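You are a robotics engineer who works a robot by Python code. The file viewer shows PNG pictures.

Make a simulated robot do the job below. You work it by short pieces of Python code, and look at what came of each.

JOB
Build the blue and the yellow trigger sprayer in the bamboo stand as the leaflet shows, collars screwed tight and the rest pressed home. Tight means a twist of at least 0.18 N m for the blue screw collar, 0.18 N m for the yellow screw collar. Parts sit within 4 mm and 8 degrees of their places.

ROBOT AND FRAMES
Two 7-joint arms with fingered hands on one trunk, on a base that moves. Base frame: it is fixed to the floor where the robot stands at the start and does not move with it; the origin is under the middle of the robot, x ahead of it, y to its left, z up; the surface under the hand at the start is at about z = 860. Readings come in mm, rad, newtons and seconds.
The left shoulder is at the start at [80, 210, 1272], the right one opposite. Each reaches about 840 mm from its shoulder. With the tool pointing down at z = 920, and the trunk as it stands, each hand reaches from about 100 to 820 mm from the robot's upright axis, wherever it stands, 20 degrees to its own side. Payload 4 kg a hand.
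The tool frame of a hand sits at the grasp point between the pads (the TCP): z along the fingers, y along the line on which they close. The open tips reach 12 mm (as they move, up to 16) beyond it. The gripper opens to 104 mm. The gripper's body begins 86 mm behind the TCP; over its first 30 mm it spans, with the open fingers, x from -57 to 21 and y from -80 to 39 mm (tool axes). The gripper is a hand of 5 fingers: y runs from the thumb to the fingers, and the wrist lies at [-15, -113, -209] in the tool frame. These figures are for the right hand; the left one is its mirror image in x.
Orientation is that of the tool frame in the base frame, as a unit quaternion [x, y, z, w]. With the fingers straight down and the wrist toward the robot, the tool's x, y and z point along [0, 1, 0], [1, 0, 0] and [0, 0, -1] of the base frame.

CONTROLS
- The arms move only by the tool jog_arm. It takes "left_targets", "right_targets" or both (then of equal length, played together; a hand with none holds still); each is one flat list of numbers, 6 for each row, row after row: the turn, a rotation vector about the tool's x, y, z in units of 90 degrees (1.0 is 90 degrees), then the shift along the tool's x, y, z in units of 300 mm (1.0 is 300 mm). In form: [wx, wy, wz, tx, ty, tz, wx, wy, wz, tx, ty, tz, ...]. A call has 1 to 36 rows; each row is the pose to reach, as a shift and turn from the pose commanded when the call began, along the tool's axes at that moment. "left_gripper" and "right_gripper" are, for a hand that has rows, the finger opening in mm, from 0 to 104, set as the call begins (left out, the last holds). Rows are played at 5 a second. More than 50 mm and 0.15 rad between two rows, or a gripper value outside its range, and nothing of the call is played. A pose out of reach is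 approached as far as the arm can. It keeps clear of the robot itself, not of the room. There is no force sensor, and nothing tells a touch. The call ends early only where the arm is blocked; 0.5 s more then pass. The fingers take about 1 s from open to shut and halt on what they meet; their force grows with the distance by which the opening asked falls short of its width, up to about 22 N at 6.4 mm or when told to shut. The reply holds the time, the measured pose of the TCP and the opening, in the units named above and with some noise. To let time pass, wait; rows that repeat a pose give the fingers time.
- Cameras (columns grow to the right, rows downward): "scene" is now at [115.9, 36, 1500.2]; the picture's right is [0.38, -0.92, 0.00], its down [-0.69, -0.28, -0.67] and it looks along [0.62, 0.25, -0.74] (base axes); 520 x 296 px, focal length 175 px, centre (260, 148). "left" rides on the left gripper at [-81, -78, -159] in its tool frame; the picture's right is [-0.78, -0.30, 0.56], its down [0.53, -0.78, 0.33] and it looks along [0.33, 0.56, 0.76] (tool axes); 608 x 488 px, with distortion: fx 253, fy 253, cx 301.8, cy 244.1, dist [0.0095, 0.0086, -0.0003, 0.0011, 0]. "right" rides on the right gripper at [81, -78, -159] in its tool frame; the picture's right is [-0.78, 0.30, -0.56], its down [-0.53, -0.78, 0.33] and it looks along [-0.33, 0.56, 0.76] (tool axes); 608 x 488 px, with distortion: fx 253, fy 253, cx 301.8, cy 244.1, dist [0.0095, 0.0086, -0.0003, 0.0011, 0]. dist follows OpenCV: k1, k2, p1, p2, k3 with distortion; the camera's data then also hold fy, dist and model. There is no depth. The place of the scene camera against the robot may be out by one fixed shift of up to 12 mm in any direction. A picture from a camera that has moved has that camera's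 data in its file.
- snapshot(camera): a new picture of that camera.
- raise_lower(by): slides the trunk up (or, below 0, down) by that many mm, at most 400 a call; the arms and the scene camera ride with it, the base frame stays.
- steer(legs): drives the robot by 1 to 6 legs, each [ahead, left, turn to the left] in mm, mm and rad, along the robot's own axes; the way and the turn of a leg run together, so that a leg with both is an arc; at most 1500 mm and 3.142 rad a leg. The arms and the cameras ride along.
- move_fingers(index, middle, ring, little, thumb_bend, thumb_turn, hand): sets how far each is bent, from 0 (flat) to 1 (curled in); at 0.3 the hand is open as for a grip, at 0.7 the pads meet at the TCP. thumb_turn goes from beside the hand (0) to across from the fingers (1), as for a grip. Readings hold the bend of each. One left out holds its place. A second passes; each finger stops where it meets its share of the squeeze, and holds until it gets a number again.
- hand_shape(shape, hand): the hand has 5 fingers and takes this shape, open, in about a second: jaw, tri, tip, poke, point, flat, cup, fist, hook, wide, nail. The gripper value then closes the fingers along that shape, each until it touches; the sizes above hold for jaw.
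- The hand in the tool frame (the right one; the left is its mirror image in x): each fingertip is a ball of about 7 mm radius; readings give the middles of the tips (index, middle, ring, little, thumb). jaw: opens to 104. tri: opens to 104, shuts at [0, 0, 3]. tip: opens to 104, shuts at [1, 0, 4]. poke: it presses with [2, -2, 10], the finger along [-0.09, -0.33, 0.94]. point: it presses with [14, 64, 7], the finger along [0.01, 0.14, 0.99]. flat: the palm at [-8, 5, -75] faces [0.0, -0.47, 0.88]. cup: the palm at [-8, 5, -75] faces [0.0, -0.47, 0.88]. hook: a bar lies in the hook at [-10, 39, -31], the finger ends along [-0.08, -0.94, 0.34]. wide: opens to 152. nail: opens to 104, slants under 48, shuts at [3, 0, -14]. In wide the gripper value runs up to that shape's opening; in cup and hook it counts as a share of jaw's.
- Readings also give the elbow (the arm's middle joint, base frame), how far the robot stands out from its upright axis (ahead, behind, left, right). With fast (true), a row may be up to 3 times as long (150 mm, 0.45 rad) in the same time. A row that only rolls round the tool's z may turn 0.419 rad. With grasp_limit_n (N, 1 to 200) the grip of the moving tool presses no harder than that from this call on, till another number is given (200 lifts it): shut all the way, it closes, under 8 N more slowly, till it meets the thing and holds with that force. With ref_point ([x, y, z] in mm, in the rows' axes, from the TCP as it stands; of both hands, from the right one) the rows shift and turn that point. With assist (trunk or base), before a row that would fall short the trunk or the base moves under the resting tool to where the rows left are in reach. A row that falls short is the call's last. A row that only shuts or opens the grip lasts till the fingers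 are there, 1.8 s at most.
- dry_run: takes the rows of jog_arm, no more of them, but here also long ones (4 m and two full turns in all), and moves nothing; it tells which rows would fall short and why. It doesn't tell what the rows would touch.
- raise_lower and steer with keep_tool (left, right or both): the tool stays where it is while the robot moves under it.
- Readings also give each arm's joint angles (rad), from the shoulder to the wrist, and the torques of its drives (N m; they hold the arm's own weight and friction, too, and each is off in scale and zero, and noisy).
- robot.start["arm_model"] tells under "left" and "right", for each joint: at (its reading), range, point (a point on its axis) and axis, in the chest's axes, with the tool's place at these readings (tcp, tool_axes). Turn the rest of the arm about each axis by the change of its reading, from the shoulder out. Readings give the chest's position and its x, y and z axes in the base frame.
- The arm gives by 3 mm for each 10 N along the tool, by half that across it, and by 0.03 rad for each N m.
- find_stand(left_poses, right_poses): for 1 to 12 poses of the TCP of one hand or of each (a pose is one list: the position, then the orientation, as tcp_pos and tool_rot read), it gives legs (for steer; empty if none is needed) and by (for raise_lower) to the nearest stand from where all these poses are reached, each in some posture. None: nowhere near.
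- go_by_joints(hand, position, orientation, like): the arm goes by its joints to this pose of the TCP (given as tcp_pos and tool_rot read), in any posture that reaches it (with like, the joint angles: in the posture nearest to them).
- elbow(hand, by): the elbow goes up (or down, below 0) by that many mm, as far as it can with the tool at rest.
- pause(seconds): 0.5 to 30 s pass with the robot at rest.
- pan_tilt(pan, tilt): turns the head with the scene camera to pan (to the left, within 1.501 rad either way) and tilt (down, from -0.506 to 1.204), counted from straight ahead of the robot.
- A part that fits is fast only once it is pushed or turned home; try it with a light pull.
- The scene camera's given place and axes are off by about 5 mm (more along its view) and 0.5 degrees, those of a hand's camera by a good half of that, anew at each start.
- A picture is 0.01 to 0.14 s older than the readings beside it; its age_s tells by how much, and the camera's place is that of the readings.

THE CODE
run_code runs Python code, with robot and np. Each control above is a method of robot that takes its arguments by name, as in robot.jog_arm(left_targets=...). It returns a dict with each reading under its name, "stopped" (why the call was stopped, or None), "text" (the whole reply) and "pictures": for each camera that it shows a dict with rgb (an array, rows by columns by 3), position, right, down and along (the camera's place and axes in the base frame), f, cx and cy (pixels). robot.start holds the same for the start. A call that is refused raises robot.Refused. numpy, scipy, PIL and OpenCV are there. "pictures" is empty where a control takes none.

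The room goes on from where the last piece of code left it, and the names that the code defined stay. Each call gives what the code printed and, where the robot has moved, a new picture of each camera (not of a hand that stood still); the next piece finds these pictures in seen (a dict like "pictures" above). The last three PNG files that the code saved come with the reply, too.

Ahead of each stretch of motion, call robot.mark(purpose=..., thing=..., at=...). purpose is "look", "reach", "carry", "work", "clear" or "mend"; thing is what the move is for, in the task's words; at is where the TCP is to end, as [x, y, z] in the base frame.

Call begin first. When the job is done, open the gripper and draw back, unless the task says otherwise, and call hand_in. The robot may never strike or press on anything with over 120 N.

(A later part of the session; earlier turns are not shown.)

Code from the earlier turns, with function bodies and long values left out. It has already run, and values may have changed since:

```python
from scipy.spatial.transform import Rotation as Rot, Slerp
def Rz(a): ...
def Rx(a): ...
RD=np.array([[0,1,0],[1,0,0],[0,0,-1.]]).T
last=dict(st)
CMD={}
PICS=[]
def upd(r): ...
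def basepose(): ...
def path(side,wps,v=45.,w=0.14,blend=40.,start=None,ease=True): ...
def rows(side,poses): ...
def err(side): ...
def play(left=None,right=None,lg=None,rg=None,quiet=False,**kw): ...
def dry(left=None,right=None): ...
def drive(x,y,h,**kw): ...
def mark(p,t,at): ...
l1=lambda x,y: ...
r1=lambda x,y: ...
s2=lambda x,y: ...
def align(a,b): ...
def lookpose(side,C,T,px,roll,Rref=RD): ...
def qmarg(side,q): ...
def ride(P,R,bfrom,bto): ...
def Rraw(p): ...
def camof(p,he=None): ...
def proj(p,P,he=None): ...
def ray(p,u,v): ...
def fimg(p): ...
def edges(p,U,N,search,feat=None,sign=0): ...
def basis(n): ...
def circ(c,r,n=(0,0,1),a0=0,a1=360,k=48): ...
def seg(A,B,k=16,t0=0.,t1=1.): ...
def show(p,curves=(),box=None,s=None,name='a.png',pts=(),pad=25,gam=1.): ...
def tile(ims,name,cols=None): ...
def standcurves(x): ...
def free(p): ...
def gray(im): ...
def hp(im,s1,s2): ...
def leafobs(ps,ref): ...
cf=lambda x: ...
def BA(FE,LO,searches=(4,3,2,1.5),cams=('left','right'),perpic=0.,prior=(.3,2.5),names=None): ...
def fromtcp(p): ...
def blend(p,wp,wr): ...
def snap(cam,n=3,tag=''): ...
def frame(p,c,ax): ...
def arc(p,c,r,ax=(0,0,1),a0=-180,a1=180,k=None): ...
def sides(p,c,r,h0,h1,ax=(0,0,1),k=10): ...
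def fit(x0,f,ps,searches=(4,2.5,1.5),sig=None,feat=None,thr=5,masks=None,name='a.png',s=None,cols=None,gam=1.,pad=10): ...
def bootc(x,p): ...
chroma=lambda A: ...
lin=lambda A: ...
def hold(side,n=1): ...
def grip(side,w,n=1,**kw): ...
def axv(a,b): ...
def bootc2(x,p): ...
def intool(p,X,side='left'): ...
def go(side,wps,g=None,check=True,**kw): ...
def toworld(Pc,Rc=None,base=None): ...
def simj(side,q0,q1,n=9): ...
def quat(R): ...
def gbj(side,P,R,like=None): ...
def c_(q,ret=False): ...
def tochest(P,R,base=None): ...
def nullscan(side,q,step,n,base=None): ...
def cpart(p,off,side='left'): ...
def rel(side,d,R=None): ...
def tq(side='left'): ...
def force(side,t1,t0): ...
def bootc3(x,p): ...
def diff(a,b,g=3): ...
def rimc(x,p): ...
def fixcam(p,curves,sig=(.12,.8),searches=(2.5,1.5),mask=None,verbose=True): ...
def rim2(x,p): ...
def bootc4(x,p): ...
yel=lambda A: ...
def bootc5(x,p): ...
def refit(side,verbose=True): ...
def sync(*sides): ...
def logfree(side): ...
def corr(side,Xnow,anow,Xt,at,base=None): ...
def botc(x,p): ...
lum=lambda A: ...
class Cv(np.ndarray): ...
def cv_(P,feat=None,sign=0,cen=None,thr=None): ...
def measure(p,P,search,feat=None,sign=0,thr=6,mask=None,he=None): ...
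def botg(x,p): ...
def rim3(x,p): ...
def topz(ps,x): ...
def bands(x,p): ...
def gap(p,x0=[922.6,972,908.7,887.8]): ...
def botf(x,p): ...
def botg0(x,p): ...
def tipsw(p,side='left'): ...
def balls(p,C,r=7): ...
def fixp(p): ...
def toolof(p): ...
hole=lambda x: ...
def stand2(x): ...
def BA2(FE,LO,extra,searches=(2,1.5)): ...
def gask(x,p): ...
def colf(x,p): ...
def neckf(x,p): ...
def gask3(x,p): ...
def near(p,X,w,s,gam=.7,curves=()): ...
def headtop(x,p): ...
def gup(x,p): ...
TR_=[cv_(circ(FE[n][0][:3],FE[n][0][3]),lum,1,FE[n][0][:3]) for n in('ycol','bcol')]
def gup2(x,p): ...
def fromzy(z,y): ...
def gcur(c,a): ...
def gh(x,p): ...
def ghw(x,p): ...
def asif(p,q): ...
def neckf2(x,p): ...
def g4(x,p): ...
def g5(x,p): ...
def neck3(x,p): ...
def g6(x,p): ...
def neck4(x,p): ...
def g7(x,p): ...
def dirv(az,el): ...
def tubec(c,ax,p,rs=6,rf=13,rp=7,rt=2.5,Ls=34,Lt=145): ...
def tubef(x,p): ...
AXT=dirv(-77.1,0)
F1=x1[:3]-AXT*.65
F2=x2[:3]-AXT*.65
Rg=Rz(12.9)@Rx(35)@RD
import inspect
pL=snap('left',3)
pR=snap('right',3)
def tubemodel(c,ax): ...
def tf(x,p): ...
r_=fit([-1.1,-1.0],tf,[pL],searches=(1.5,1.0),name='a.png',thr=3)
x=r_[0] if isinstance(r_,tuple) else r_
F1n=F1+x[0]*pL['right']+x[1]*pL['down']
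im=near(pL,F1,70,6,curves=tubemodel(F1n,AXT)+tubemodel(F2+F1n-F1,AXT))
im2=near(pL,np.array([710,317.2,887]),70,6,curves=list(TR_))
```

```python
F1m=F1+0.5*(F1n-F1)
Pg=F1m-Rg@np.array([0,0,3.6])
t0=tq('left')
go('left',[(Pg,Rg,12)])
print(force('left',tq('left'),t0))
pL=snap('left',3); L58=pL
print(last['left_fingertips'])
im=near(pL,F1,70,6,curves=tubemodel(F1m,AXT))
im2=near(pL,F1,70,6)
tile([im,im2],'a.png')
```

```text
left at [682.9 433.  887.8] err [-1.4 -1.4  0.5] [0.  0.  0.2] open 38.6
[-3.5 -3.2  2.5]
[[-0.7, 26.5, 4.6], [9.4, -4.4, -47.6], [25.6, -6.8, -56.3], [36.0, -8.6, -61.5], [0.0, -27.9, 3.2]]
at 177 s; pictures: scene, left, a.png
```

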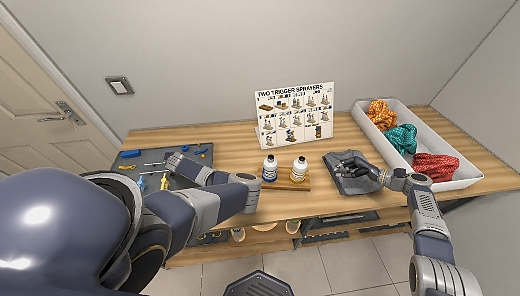

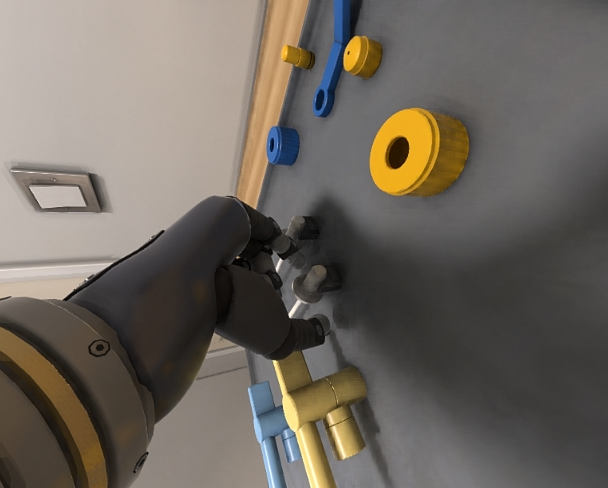

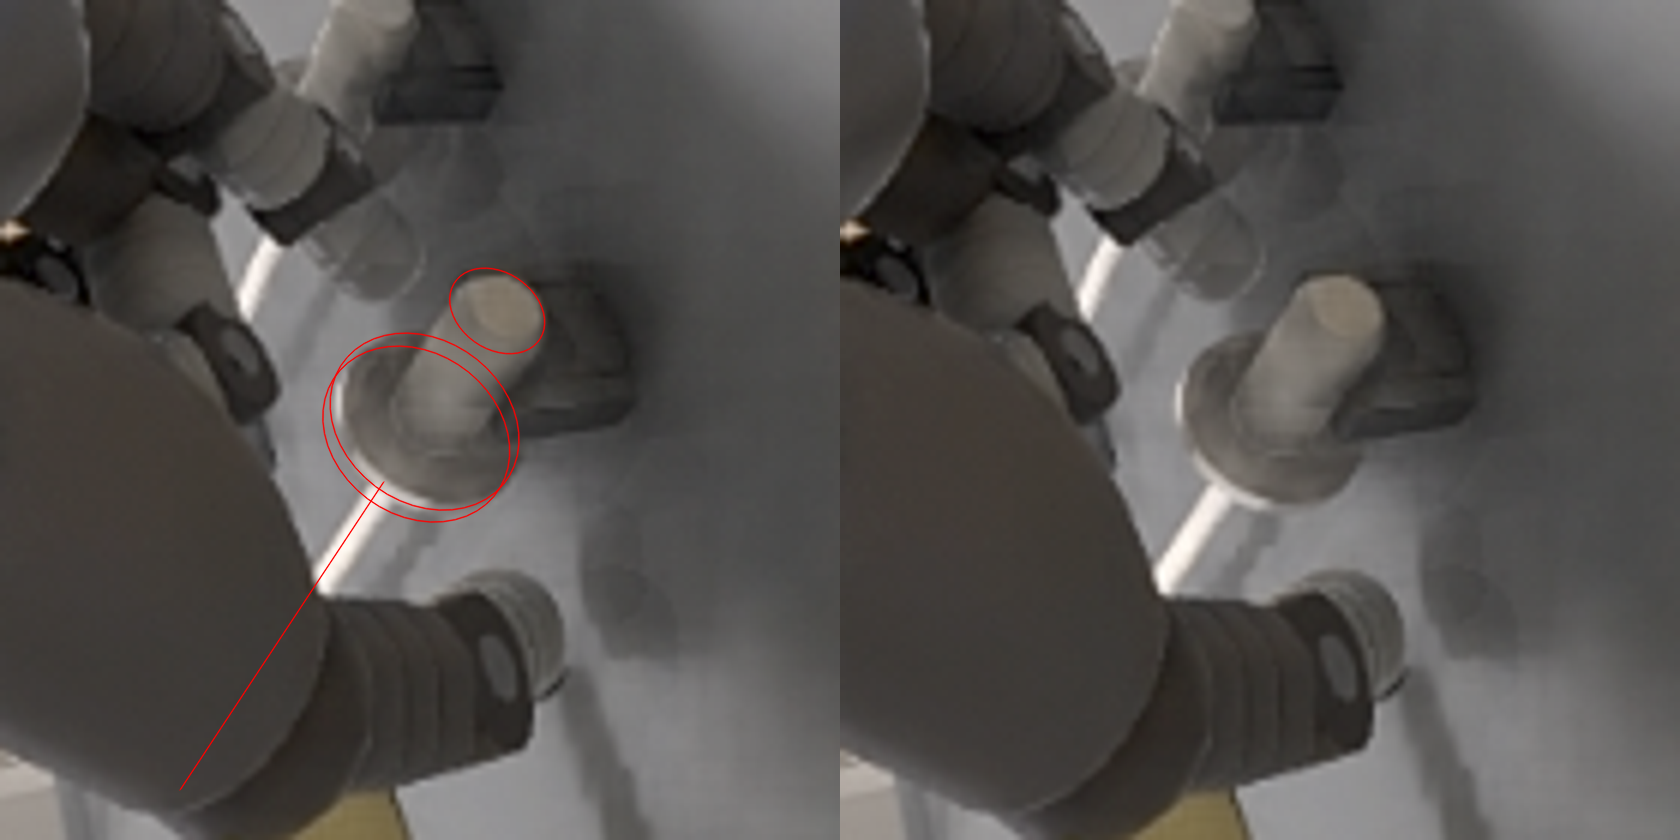

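```python
P_,R_=CMD['left']
Pn=P_+R_@np.array([0.1,1.0,0.5])
play(left=[(Pn,R_)]*2,lg=30,grasp_limit_n=10)
grip('left',0,n=3,grasp_limit_n=10)
print(last['left_opening'],last['left_fingertips'])
pL=snap('left',3); L59=pL
im=near(pL,F1,70,6,curves=tubemodel(F1m,AXT))
im2=near(pL,F1,70,6)
tile([im,im2],'a.png')
```

```text
left at [685.8 435.6 888.2] err [0.6 0.6 1.2] [0.  0.  0.2] open 30.0
left at [685.7 435.7 888.1] err [0.5 0.7 1.1] [0.  0.  0.2] open 24.2
tips [[-0.8, 15.8, 2.7], [9.1, -3.4, -55.4], [24.7, -7.4, -63.2], [35.5, -6.9, -67.5], [-0.2, -17.0, 1.7]]
24.2 [[-0.8, 15.8, 2.7], [9.1, -3.4, -55.4], [24.7, -7.4, -63.2], [35.5, -6.9, -67.5], [-0.2, -17.0, 1.7]]
at 179 s; pictures: scene, left, a.png
```

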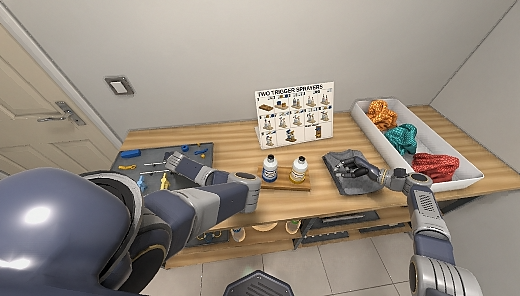

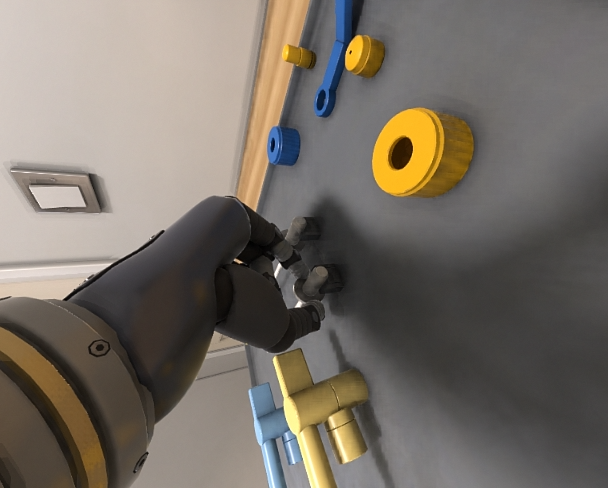

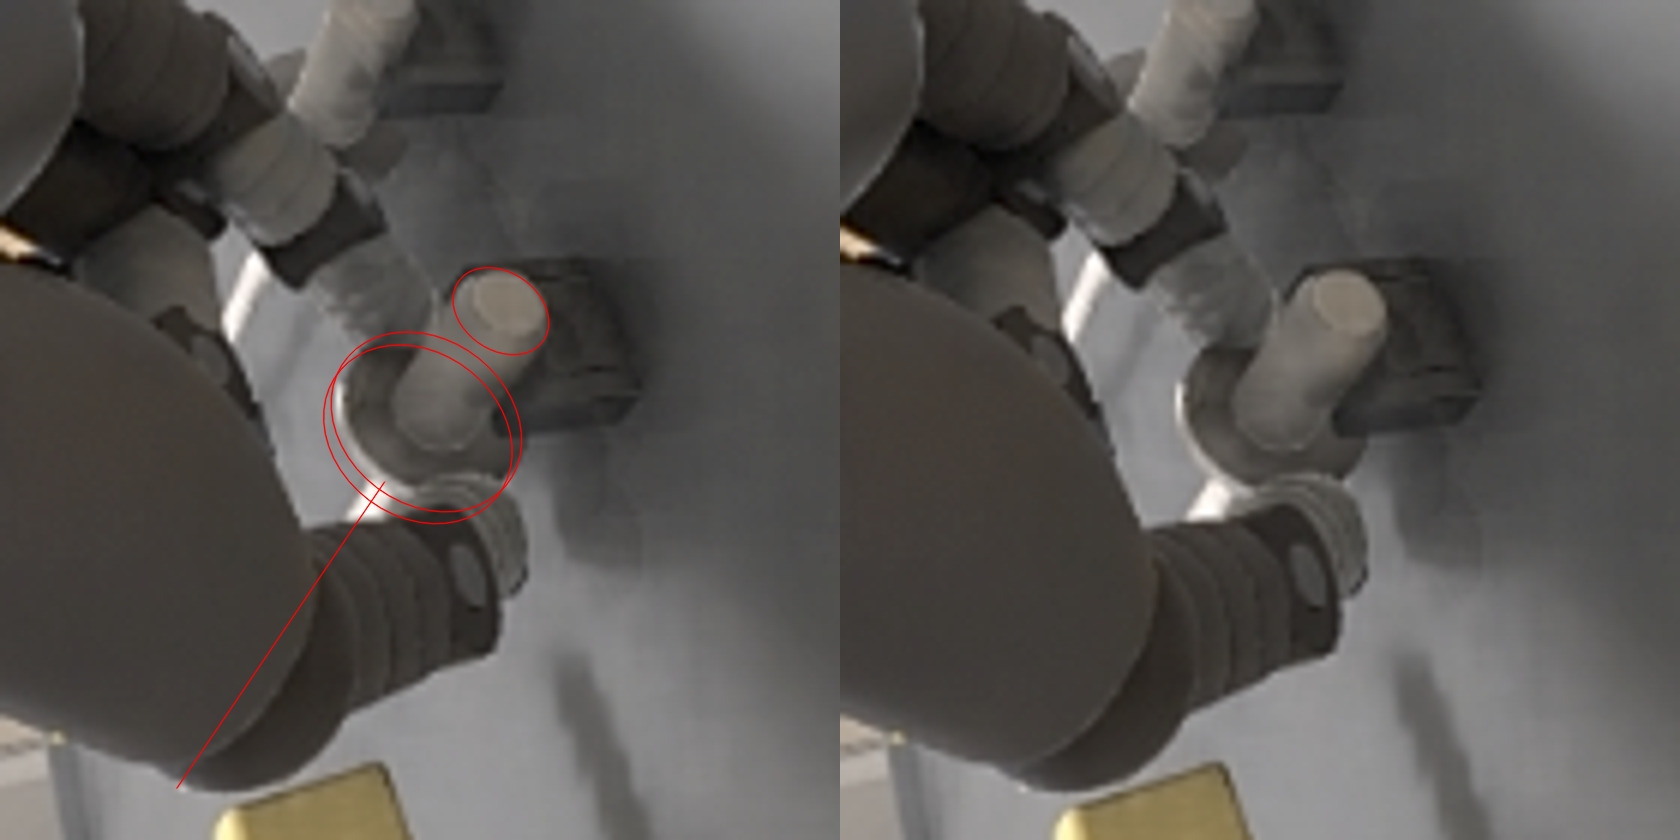

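```python
def ball(p,X,r=7):
    d=X-p['position']; d/=np.linalg.norm(d)
    return circ(X,r,d)
Pt,Rt=toolof(pL)
tips=[Pt+Rt@np.array(t) for t in last['left_fingertips']]
print(tips[0],tips[4],(tips[0]+tips[4])/2, F1m)
im=near(pL,F1,60,8,curves=[ball(pL,tips[0]),ball(pL,tips[4])])
Pt2,Rt2=toolof(L58)
tips2=[Pt2+Rt2@np.array(t) for t in L58['left_tips']]
im2=near(L58,F1,60,8,curves=[ball(L58,tips2[0]),ball(L58,tips2[4])])
tile([im,im2],'a.png')
```

```text
[700.3 439.  884.8] [668.4 431.4 886. ] [684.3 435.2 885.4] [683.8 436.4 884.4]
at 179 s; pictures: a.png
```

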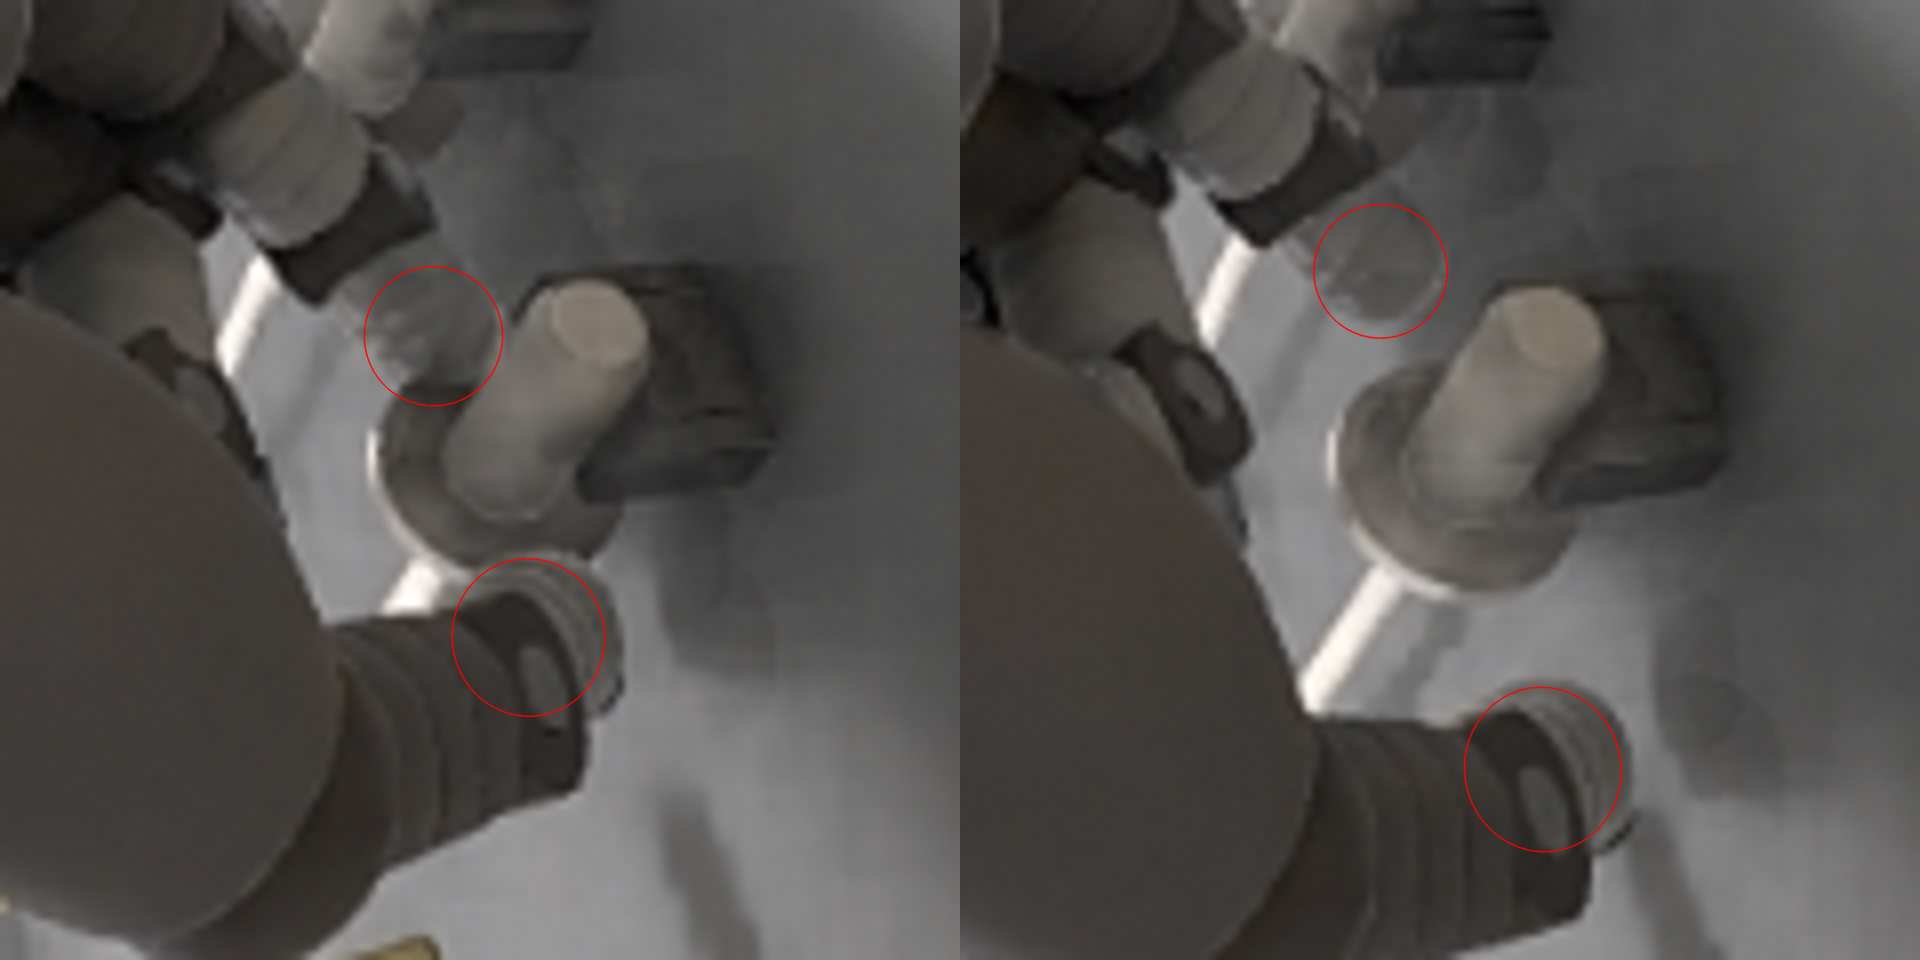

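```python
N1=np.array([693,-28,1028.3]); N2=np.array([697.4,-152.4,1028.3])
def Rtube(az):  # tool pose with the tube hanging straight down, tool z toward az
    return Rz(az+77.1)@Rz(12.9)@Rx(35-90)@RD
Rv=Rtube(-65); print(Rv, Rv@(Rg.T@AXT))
mark('carry','dip tube',N1+[0,0,5])
go('left',[(CMD['left'][0]+np.array([0,0,45]),None,15)])
pL=snap('left',3); L60=pL
print(last['left_opening'],last['left_fingertips'])
Pt,Rt=toolof(pL)
Fh=Pt+Rt@np.array([0,-0.5,4]); ah=Rt@(Rg.T@AXT)
im=near(pL,Fh,110,4,curves=tubemodel(Fh,ah))
im2=near(pL,Fh,110,4)
tile([im,im2],'a.png')
```

```text
[[-0.2  0.9  0.3]
 [ 0.5  0.4 -0.7]
 [-0.8  0.  -0.6]] [0. 0. 1.]
left at [685.3 433.9 931.4] err [ 0.1 -1.1 -0.6] [-0.  -0.   0.2] open 24.2
24.2 [[-0.8, 15.8, 2.7], [7.6, -2.6, -58.7], [25.0, -5.2, -65.0], [36.5, -5.3, -70.1], [-0.2, -17.0, 1.7]]
at 180 s; pictures: scene, left, a.png
```

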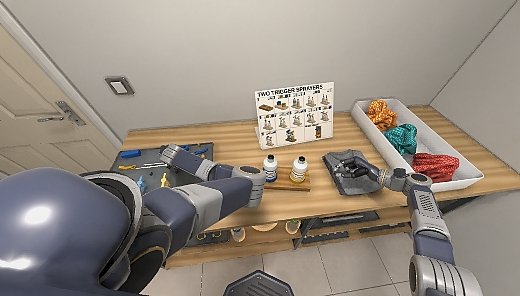

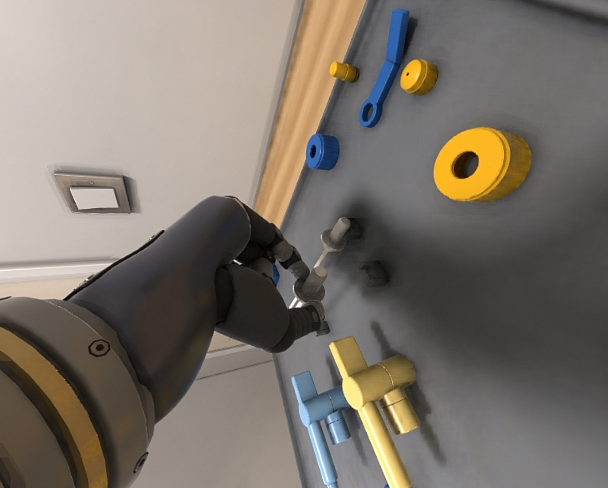

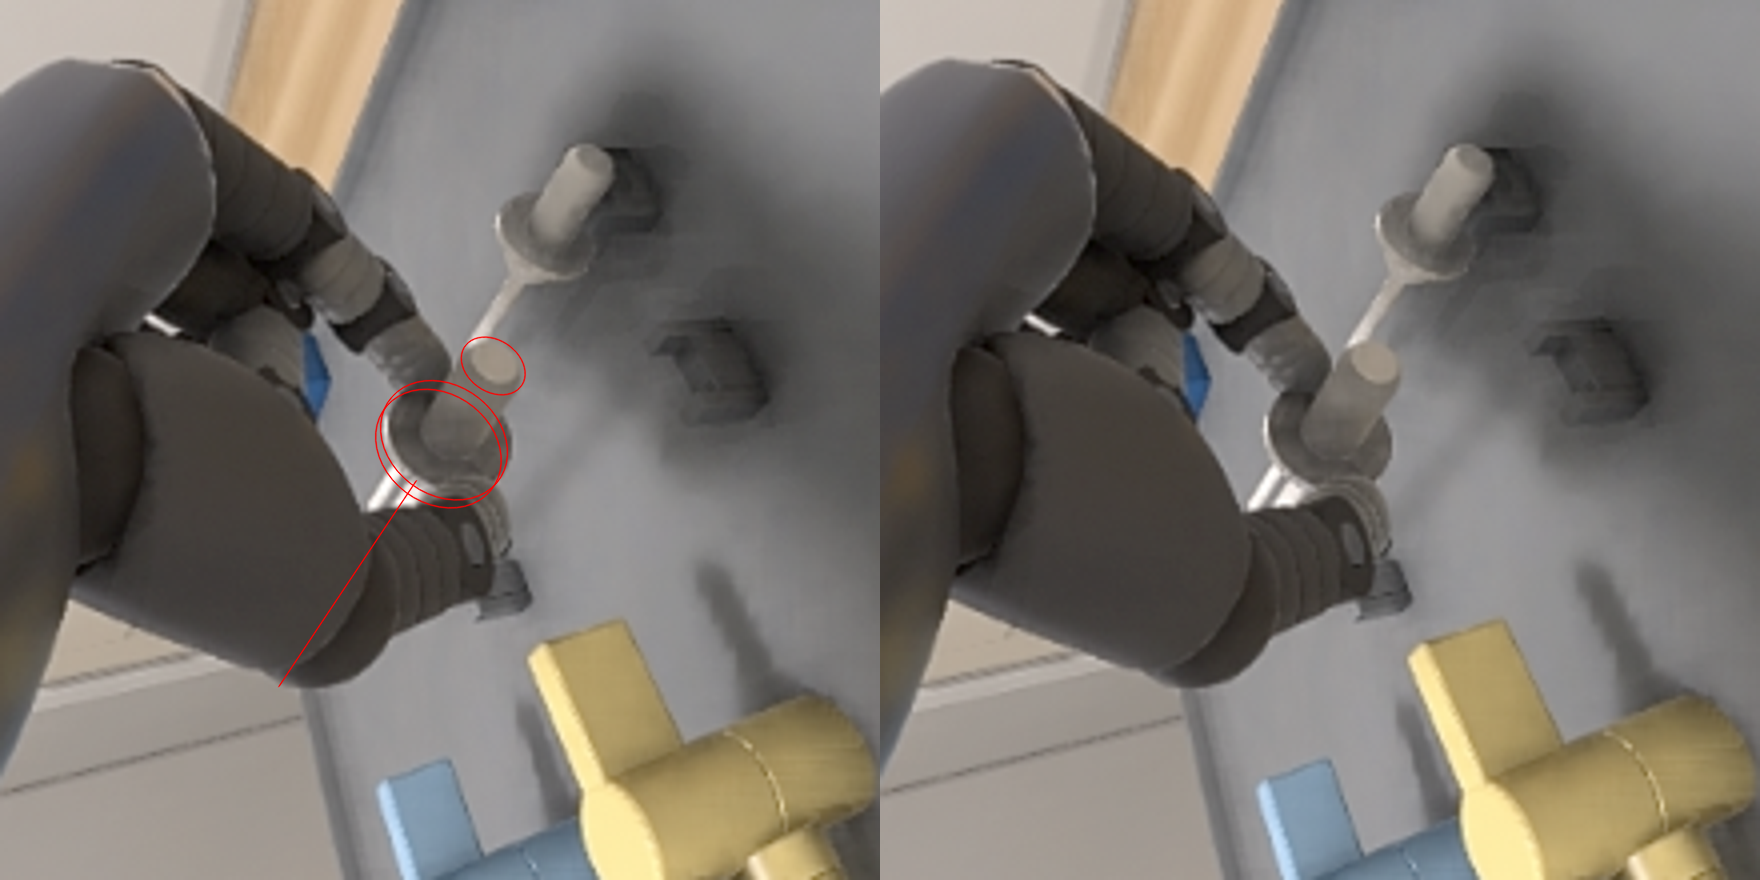

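```python
from scipy.spatial.transform import Rotation as Ro, Slerp
def sl(R0,R1,t): return Slerp([0,1],Ro.from_matrix([R0,R1]))(t).as_matrix()
a_t=Rg.T@AXT; f_t=np.array([-0.5,-0.3,4.3])
Rv=Rtube(-65)
Pv=N1+[0,0,160]-Rv@f_t
R0_=CMD['left'][1]
wps=[(np.array([686,400,1030.]),sl(R0_,Rv,0.22)),(np.array([688,200,1170.]),sl(R0_,Rv,0.68)),(Pv,Rv)]
rows=path('left',wps)
for P,R in rows: print(P, P+R@(f_t-147*a_t))
print(dry(left=rows))
```

```text
[685.4 428.  951.5] [650.9 572.4 937.5]
[685.7 414.  990.7] [650.3 554.7 956.4]
[ 686.   394.4 1026.6] [650.6 528.8 972.7]
[ 686.4  363.4 1055.6] [651.8 489.4 983.8]
[ 686.7  326.8 1081.3] [653.9 442.3 992.8]
[ 687.1  290.1 1106.9] [ 656.9  393.2 1003.4]
[ 687.5  253.5 1132.5] [ 660.7  342.3 1015.8]
[ 687.9  216.3 1156.6] [ 665.2  289.4 1028.7]
[ 688.4  175.5 1171. ] [ 669.9  234.  1035.1]
[ 689.1  131.4 1176.2] [ 674.6  176.6 1034.9]
[ 689.8   86.9 1180.3] [ 679.6  118.4 1034.9]
[ 690.6   42.4 1184.3] [ 684.8   59.9 1036.3]
[ 691.3   -2.2 1188.3] [ 690.2    1.3 1039.3]
[ 691.7  -24.4 1190.4] [ 693.   -28.  1041.3]
Traceback (most recent call last):
  File "code116", line 10, in <module>
    print(dry(left=rows))
          ~~~^^^^^^^^^^^
  File "code10", line 71, in dry
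    a[s+'_targets']=rows(s,p)
                    ~~~~^^^^^
TypeError: 'list' object is not callable
at 180 s; pictures: none, as the robot has not moved
```

```python
def rows(side,poses):
    P0,R0_=CMD[side];o=[]
    for P,R in poses: o+=list(Rot.from_matrix(R0_.T@R).as_rotvec()/(np.pi/2))+list(R0_.T@(P-P0)/300)
    return [float(a) for a in o]
import types
HELP={k:v for k,v in globals().items() if isinstance(v,types.FunctionType)}
def restore():
    for k,v in HELP.items():
        if not callable(globals().get(k)): globals()[k]=v; print('restored',k)
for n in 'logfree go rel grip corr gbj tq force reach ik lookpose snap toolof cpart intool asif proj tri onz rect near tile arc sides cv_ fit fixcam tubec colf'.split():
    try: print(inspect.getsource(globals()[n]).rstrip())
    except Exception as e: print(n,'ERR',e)
```

```text
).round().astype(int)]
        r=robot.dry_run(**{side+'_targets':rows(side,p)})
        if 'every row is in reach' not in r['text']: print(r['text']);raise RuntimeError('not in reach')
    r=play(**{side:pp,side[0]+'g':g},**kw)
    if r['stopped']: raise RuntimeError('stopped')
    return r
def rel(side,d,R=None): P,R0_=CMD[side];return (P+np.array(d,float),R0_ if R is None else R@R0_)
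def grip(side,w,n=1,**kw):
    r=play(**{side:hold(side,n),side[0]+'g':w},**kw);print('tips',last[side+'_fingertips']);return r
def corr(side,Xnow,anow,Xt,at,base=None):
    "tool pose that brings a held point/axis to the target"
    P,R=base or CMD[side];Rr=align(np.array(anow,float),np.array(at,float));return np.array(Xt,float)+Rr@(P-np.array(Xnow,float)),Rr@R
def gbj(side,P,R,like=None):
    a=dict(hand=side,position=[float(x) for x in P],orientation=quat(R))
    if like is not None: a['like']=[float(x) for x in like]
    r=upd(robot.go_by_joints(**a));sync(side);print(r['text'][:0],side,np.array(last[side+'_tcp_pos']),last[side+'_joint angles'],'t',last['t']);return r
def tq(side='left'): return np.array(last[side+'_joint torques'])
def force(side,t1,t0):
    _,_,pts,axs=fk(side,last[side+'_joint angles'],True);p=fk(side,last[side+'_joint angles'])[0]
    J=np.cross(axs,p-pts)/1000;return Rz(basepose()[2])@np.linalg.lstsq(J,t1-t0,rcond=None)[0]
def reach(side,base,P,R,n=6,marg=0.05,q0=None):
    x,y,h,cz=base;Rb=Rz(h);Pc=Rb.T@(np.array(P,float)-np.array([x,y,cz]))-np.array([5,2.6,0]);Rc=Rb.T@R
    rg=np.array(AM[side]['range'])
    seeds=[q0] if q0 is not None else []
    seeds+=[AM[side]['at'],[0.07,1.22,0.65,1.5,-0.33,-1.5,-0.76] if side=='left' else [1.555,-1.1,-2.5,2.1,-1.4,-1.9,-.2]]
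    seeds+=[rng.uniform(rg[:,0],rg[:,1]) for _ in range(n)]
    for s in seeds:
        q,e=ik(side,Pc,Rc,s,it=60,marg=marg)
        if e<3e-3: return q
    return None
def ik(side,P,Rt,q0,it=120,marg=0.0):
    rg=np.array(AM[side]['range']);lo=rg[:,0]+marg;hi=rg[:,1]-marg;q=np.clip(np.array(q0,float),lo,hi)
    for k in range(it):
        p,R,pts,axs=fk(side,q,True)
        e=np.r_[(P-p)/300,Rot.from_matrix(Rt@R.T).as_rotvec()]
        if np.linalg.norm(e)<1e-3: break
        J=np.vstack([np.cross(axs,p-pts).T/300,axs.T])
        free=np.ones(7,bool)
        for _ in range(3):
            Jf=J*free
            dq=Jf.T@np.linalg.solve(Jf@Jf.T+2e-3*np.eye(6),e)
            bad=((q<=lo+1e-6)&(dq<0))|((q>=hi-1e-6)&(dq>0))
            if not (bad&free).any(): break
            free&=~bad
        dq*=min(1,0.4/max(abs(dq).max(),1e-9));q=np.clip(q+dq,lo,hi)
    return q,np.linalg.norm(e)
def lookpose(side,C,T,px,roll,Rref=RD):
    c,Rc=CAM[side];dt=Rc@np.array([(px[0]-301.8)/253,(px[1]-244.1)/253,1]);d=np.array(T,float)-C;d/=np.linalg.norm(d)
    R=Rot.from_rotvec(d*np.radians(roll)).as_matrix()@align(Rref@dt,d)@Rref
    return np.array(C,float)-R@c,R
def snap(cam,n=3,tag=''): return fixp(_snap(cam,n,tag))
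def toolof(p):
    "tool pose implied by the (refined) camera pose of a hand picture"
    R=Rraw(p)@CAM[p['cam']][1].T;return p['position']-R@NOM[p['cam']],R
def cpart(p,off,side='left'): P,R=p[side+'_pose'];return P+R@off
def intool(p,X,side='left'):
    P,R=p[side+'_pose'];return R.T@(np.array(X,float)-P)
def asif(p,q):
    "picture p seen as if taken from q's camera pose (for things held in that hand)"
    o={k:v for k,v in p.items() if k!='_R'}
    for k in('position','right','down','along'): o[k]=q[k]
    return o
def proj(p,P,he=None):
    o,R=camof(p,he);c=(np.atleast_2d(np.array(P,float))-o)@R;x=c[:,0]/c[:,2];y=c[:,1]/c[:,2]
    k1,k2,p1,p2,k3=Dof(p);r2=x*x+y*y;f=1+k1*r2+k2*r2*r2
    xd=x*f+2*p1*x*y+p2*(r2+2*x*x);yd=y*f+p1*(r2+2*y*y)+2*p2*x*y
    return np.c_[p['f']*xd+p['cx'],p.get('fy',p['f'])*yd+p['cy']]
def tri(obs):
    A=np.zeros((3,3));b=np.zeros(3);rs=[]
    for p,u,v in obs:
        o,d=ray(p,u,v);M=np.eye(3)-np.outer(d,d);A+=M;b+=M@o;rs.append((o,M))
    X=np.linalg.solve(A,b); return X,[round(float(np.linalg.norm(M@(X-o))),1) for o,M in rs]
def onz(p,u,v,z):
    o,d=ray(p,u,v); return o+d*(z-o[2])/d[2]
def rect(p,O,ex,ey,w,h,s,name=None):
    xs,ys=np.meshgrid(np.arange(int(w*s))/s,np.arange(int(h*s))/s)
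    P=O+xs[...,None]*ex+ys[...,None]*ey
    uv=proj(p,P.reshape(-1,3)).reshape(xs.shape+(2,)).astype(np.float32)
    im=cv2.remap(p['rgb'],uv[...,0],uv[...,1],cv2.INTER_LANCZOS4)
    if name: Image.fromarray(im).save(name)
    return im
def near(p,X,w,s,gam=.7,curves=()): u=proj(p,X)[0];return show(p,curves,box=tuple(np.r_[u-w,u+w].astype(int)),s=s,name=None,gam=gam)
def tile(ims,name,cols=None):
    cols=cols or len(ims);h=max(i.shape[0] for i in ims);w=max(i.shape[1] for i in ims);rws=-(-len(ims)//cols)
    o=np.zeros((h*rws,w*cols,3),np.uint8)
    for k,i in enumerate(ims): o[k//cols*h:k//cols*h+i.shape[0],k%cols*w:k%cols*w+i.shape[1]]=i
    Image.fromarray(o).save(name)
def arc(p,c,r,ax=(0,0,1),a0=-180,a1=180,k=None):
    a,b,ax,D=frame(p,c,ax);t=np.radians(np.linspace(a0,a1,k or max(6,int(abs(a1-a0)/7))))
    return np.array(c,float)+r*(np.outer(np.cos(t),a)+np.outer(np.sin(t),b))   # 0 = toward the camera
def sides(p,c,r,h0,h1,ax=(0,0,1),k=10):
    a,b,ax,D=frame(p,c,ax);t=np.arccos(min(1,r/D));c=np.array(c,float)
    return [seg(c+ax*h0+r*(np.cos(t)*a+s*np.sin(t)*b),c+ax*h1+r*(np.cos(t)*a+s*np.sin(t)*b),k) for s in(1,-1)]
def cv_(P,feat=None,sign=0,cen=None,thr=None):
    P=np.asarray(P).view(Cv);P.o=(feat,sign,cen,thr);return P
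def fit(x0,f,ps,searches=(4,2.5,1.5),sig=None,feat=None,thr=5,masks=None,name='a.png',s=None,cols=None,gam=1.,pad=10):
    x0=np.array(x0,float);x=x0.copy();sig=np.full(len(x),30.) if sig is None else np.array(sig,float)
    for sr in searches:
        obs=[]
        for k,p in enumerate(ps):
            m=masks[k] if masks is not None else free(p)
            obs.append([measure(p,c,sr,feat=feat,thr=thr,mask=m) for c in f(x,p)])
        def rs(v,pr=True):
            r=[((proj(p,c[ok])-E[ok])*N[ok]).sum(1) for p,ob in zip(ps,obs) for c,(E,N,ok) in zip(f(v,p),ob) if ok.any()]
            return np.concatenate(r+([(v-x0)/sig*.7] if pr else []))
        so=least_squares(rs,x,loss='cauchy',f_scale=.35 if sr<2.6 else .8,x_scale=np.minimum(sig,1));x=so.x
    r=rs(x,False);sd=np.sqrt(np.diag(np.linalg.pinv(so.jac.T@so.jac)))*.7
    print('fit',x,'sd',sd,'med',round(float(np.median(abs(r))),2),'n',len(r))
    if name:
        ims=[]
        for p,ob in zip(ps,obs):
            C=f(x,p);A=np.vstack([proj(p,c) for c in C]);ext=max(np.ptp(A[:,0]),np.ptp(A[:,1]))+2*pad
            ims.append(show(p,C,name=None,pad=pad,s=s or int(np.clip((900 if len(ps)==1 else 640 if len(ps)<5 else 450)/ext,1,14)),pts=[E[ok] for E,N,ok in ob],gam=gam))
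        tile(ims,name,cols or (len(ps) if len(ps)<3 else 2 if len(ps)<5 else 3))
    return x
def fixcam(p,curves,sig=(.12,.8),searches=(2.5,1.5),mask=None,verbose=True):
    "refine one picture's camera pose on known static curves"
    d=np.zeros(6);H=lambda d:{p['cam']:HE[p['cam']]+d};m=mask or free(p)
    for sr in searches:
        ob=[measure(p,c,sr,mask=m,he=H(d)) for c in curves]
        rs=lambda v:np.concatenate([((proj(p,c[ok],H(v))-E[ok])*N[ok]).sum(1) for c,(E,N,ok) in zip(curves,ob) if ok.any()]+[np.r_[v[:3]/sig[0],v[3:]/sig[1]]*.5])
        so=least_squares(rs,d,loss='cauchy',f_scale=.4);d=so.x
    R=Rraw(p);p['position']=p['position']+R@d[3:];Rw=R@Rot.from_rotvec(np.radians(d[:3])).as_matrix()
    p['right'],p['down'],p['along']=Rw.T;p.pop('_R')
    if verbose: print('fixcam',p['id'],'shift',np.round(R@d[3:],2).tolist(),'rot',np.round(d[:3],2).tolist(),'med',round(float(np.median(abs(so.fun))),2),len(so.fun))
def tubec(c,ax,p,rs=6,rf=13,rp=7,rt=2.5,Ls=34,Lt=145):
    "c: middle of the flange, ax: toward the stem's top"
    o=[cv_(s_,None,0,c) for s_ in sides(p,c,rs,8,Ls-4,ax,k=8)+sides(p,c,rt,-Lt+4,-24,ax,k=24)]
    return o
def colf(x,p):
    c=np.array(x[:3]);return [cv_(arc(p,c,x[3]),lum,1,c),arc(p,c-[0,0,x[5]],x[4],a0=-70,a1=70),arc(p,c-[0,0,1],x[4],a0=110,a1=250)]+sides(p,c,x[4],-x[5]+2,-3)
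at 180 s; pictures: none, as the robot has not moved
```

```python
wps=[(np.array([686,400,1030.]),sl(R0_,Rv,0.22)),(np.array([688,200,1178.]),sl(R0_,Rv,0.68)),(Pv,Rv)]
go('left',wps)
logfree('left')
pL=snap('left',3); pR=snap('right',4); ps=snap('scene',4); L61=pL; R48=pR
print(last['left_opening'],last['left_joint angles'])
Pt,Rt=toolof(pL)
Fh=Pt+Rt@f_t; ah=Rt@a_t
cs=tubemodel(Fh,ah)+[circ(N1,7.4),circ(N1,14)]
tile([near(pL,Fh-60*ah,110,4,curves=cs),near(pR,Fh-80*ah,75,6,curves=cs)],'a.png')
```

```text
left at [ 691.7  -24.2 1190.1] err [ 0.   0.2 -0.3] [-0.2  0.1  0.2] open 0.2
0.2 [-1.002, 1.698, 1.887, 2.173, -0.311, -1.154, -0.571]
at 185 s; pictures: scene, left, a.png
```

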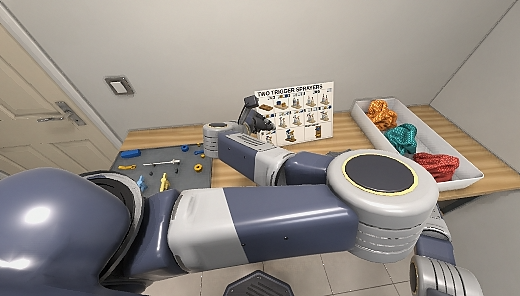

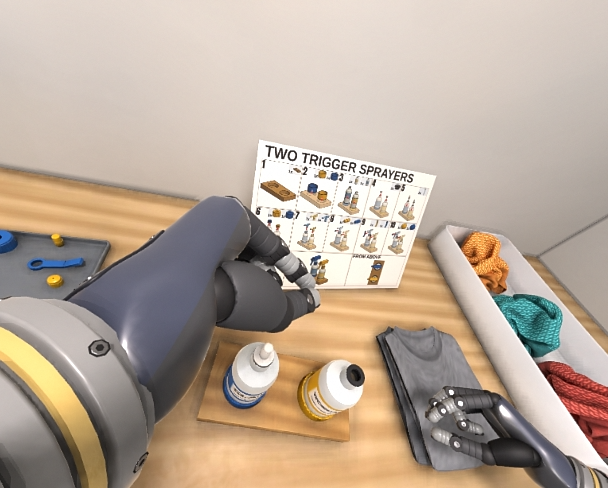

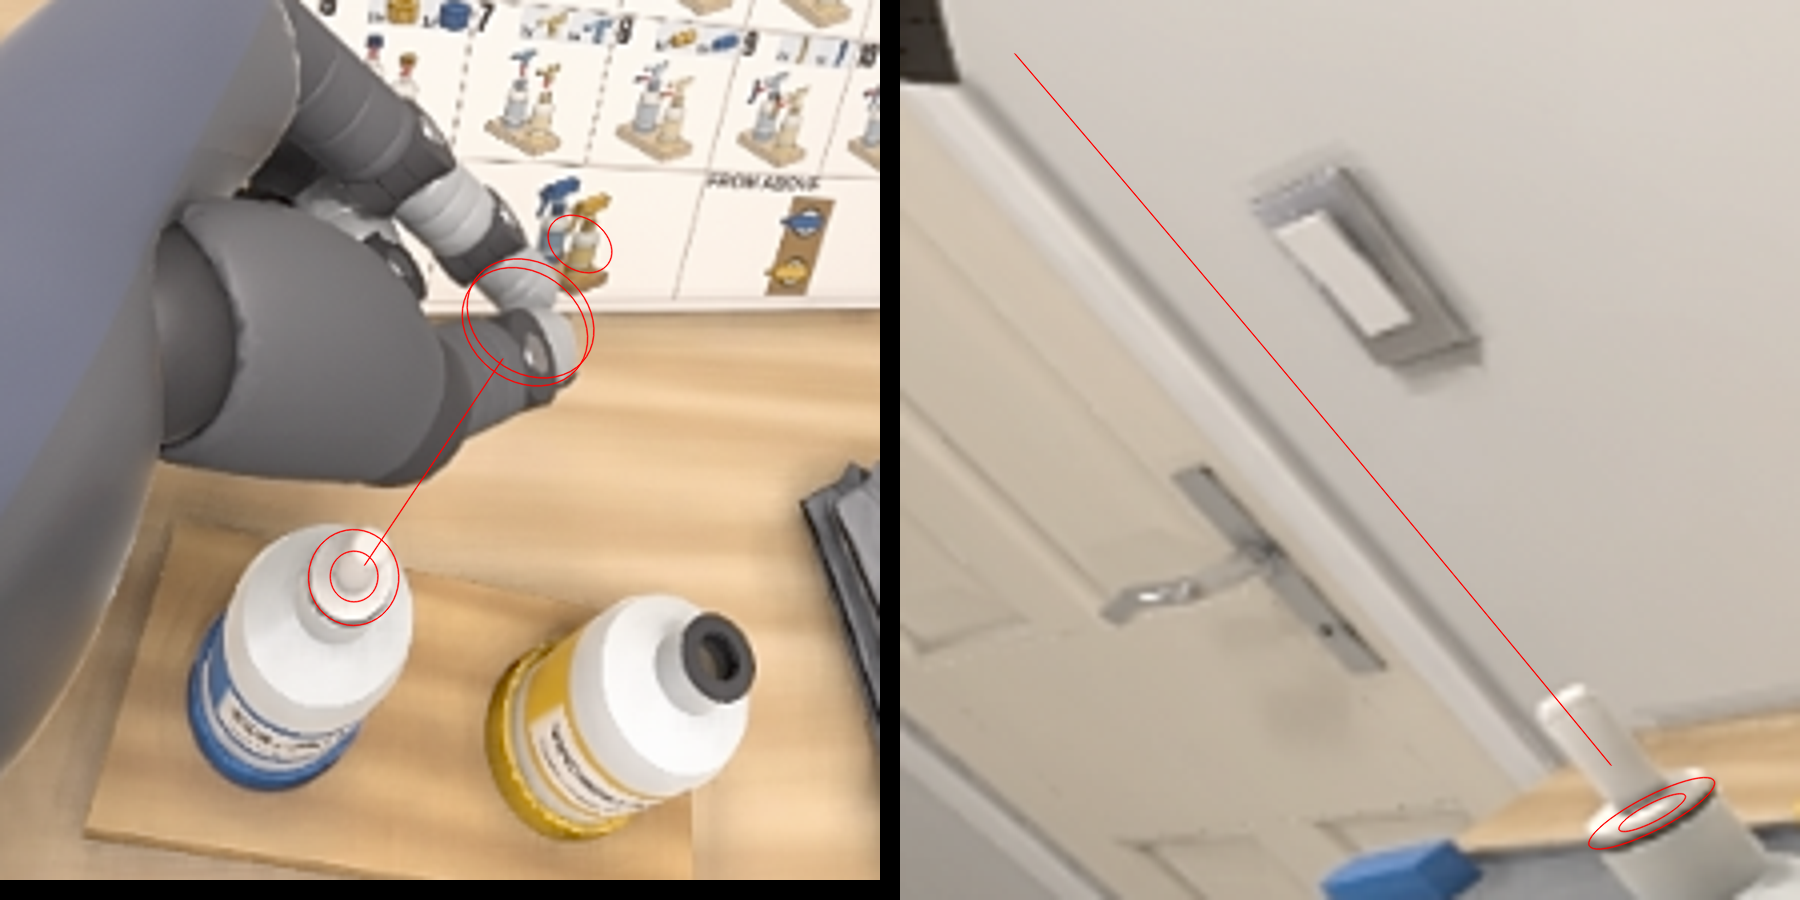

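```python
print(last['text'])
Ft=N1+[0,0,1.65]; up=np.array([0,0,1.])
cs=tubemodel(Ft,up)[:3]+[circ(N1,14)]
tile([near(pL,N1+[0,0,5],32,14,gam=1.3),near(pR,N1+[0,0,5],32,14,gam=1.3),near(pL,N1+[0,0,5],32,14,gam=1.3,curves=cs),near(pR,N1+[0,0,5],32,14,gam=1.3,curves=cs)],'a.png',2)
```

```text
t: 184.3
left_tcp_pos: [691.7, -24.2, 1190.1]
left_tool_rot: [0.475, 0.749, -0.249, 0.39]
left_opening: 0.2
left_shape: tip
left_bend: [0.66, 0.93, 0.95, 0.96, 0.7, 1.0]
left_fingertips: [[-1.4, 7.8, 5.4], [8.5, -4.5, -47.1], [25.3, -6.9, -54.9], [36.6, -7.9, -62.3], [-0.5, -9.5, 3.0]]
left_joint angles: [-1.002, 1.698, 1.887, 2.173, -0.311, -1.154, -0.571]
left_joint torques: [0.01, 9.95, -5.13, -0.18, 0.79, -0.35, -0.22]
left_elbow: [345.0, -138.4, 1396.4]
right_tcp_pos: [670.6, -299.9, 988.2]
right_tool_rot: [0.525, 0.704, 0.354, -0.324]
right_opening: 4.7
right_shape: tri
right_bend: [0.68, 0.68, 0.95, 0.96, 0.68, 1.0]
right_fingertips: [[8.4, 8.5, 3.7], [-8.5, 11.1, 4.6], [-24.8, -6.9, -54.3], [-37.4, -7.2, -62.3], [0.0, -10.0, 3.0]]
right_joint angles: [0.403, 0.798, -0.496, 0.571, 1.627, -1.346, -0.691]
right_joint torques: [0.56, 15.3, 1.46, 7.48, 0.69, -0.11, -0.19]
right_elbow: [308.6, -384.9, 1125.9]
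left joints allow a turn about the tool's z of: [4.189, 0.0]
trunk travel left (down, up): [-726.0, 114.0]
robot x, y, heading: [142.4, -23.9, -0.287]
stands out: [659.0, 270.0, 298.0, 384.0]
chest position: [144.7, -28.4, 1351.2]
chest axes: [[0.9577, -0.2879, -0.0028], [0.2879, 0.9577, 0.0008], [0.0024, -0.0016, 1.0]]
head pan, tilt: [0.391, 0.836]
at 185 s; pictures: a.png
```

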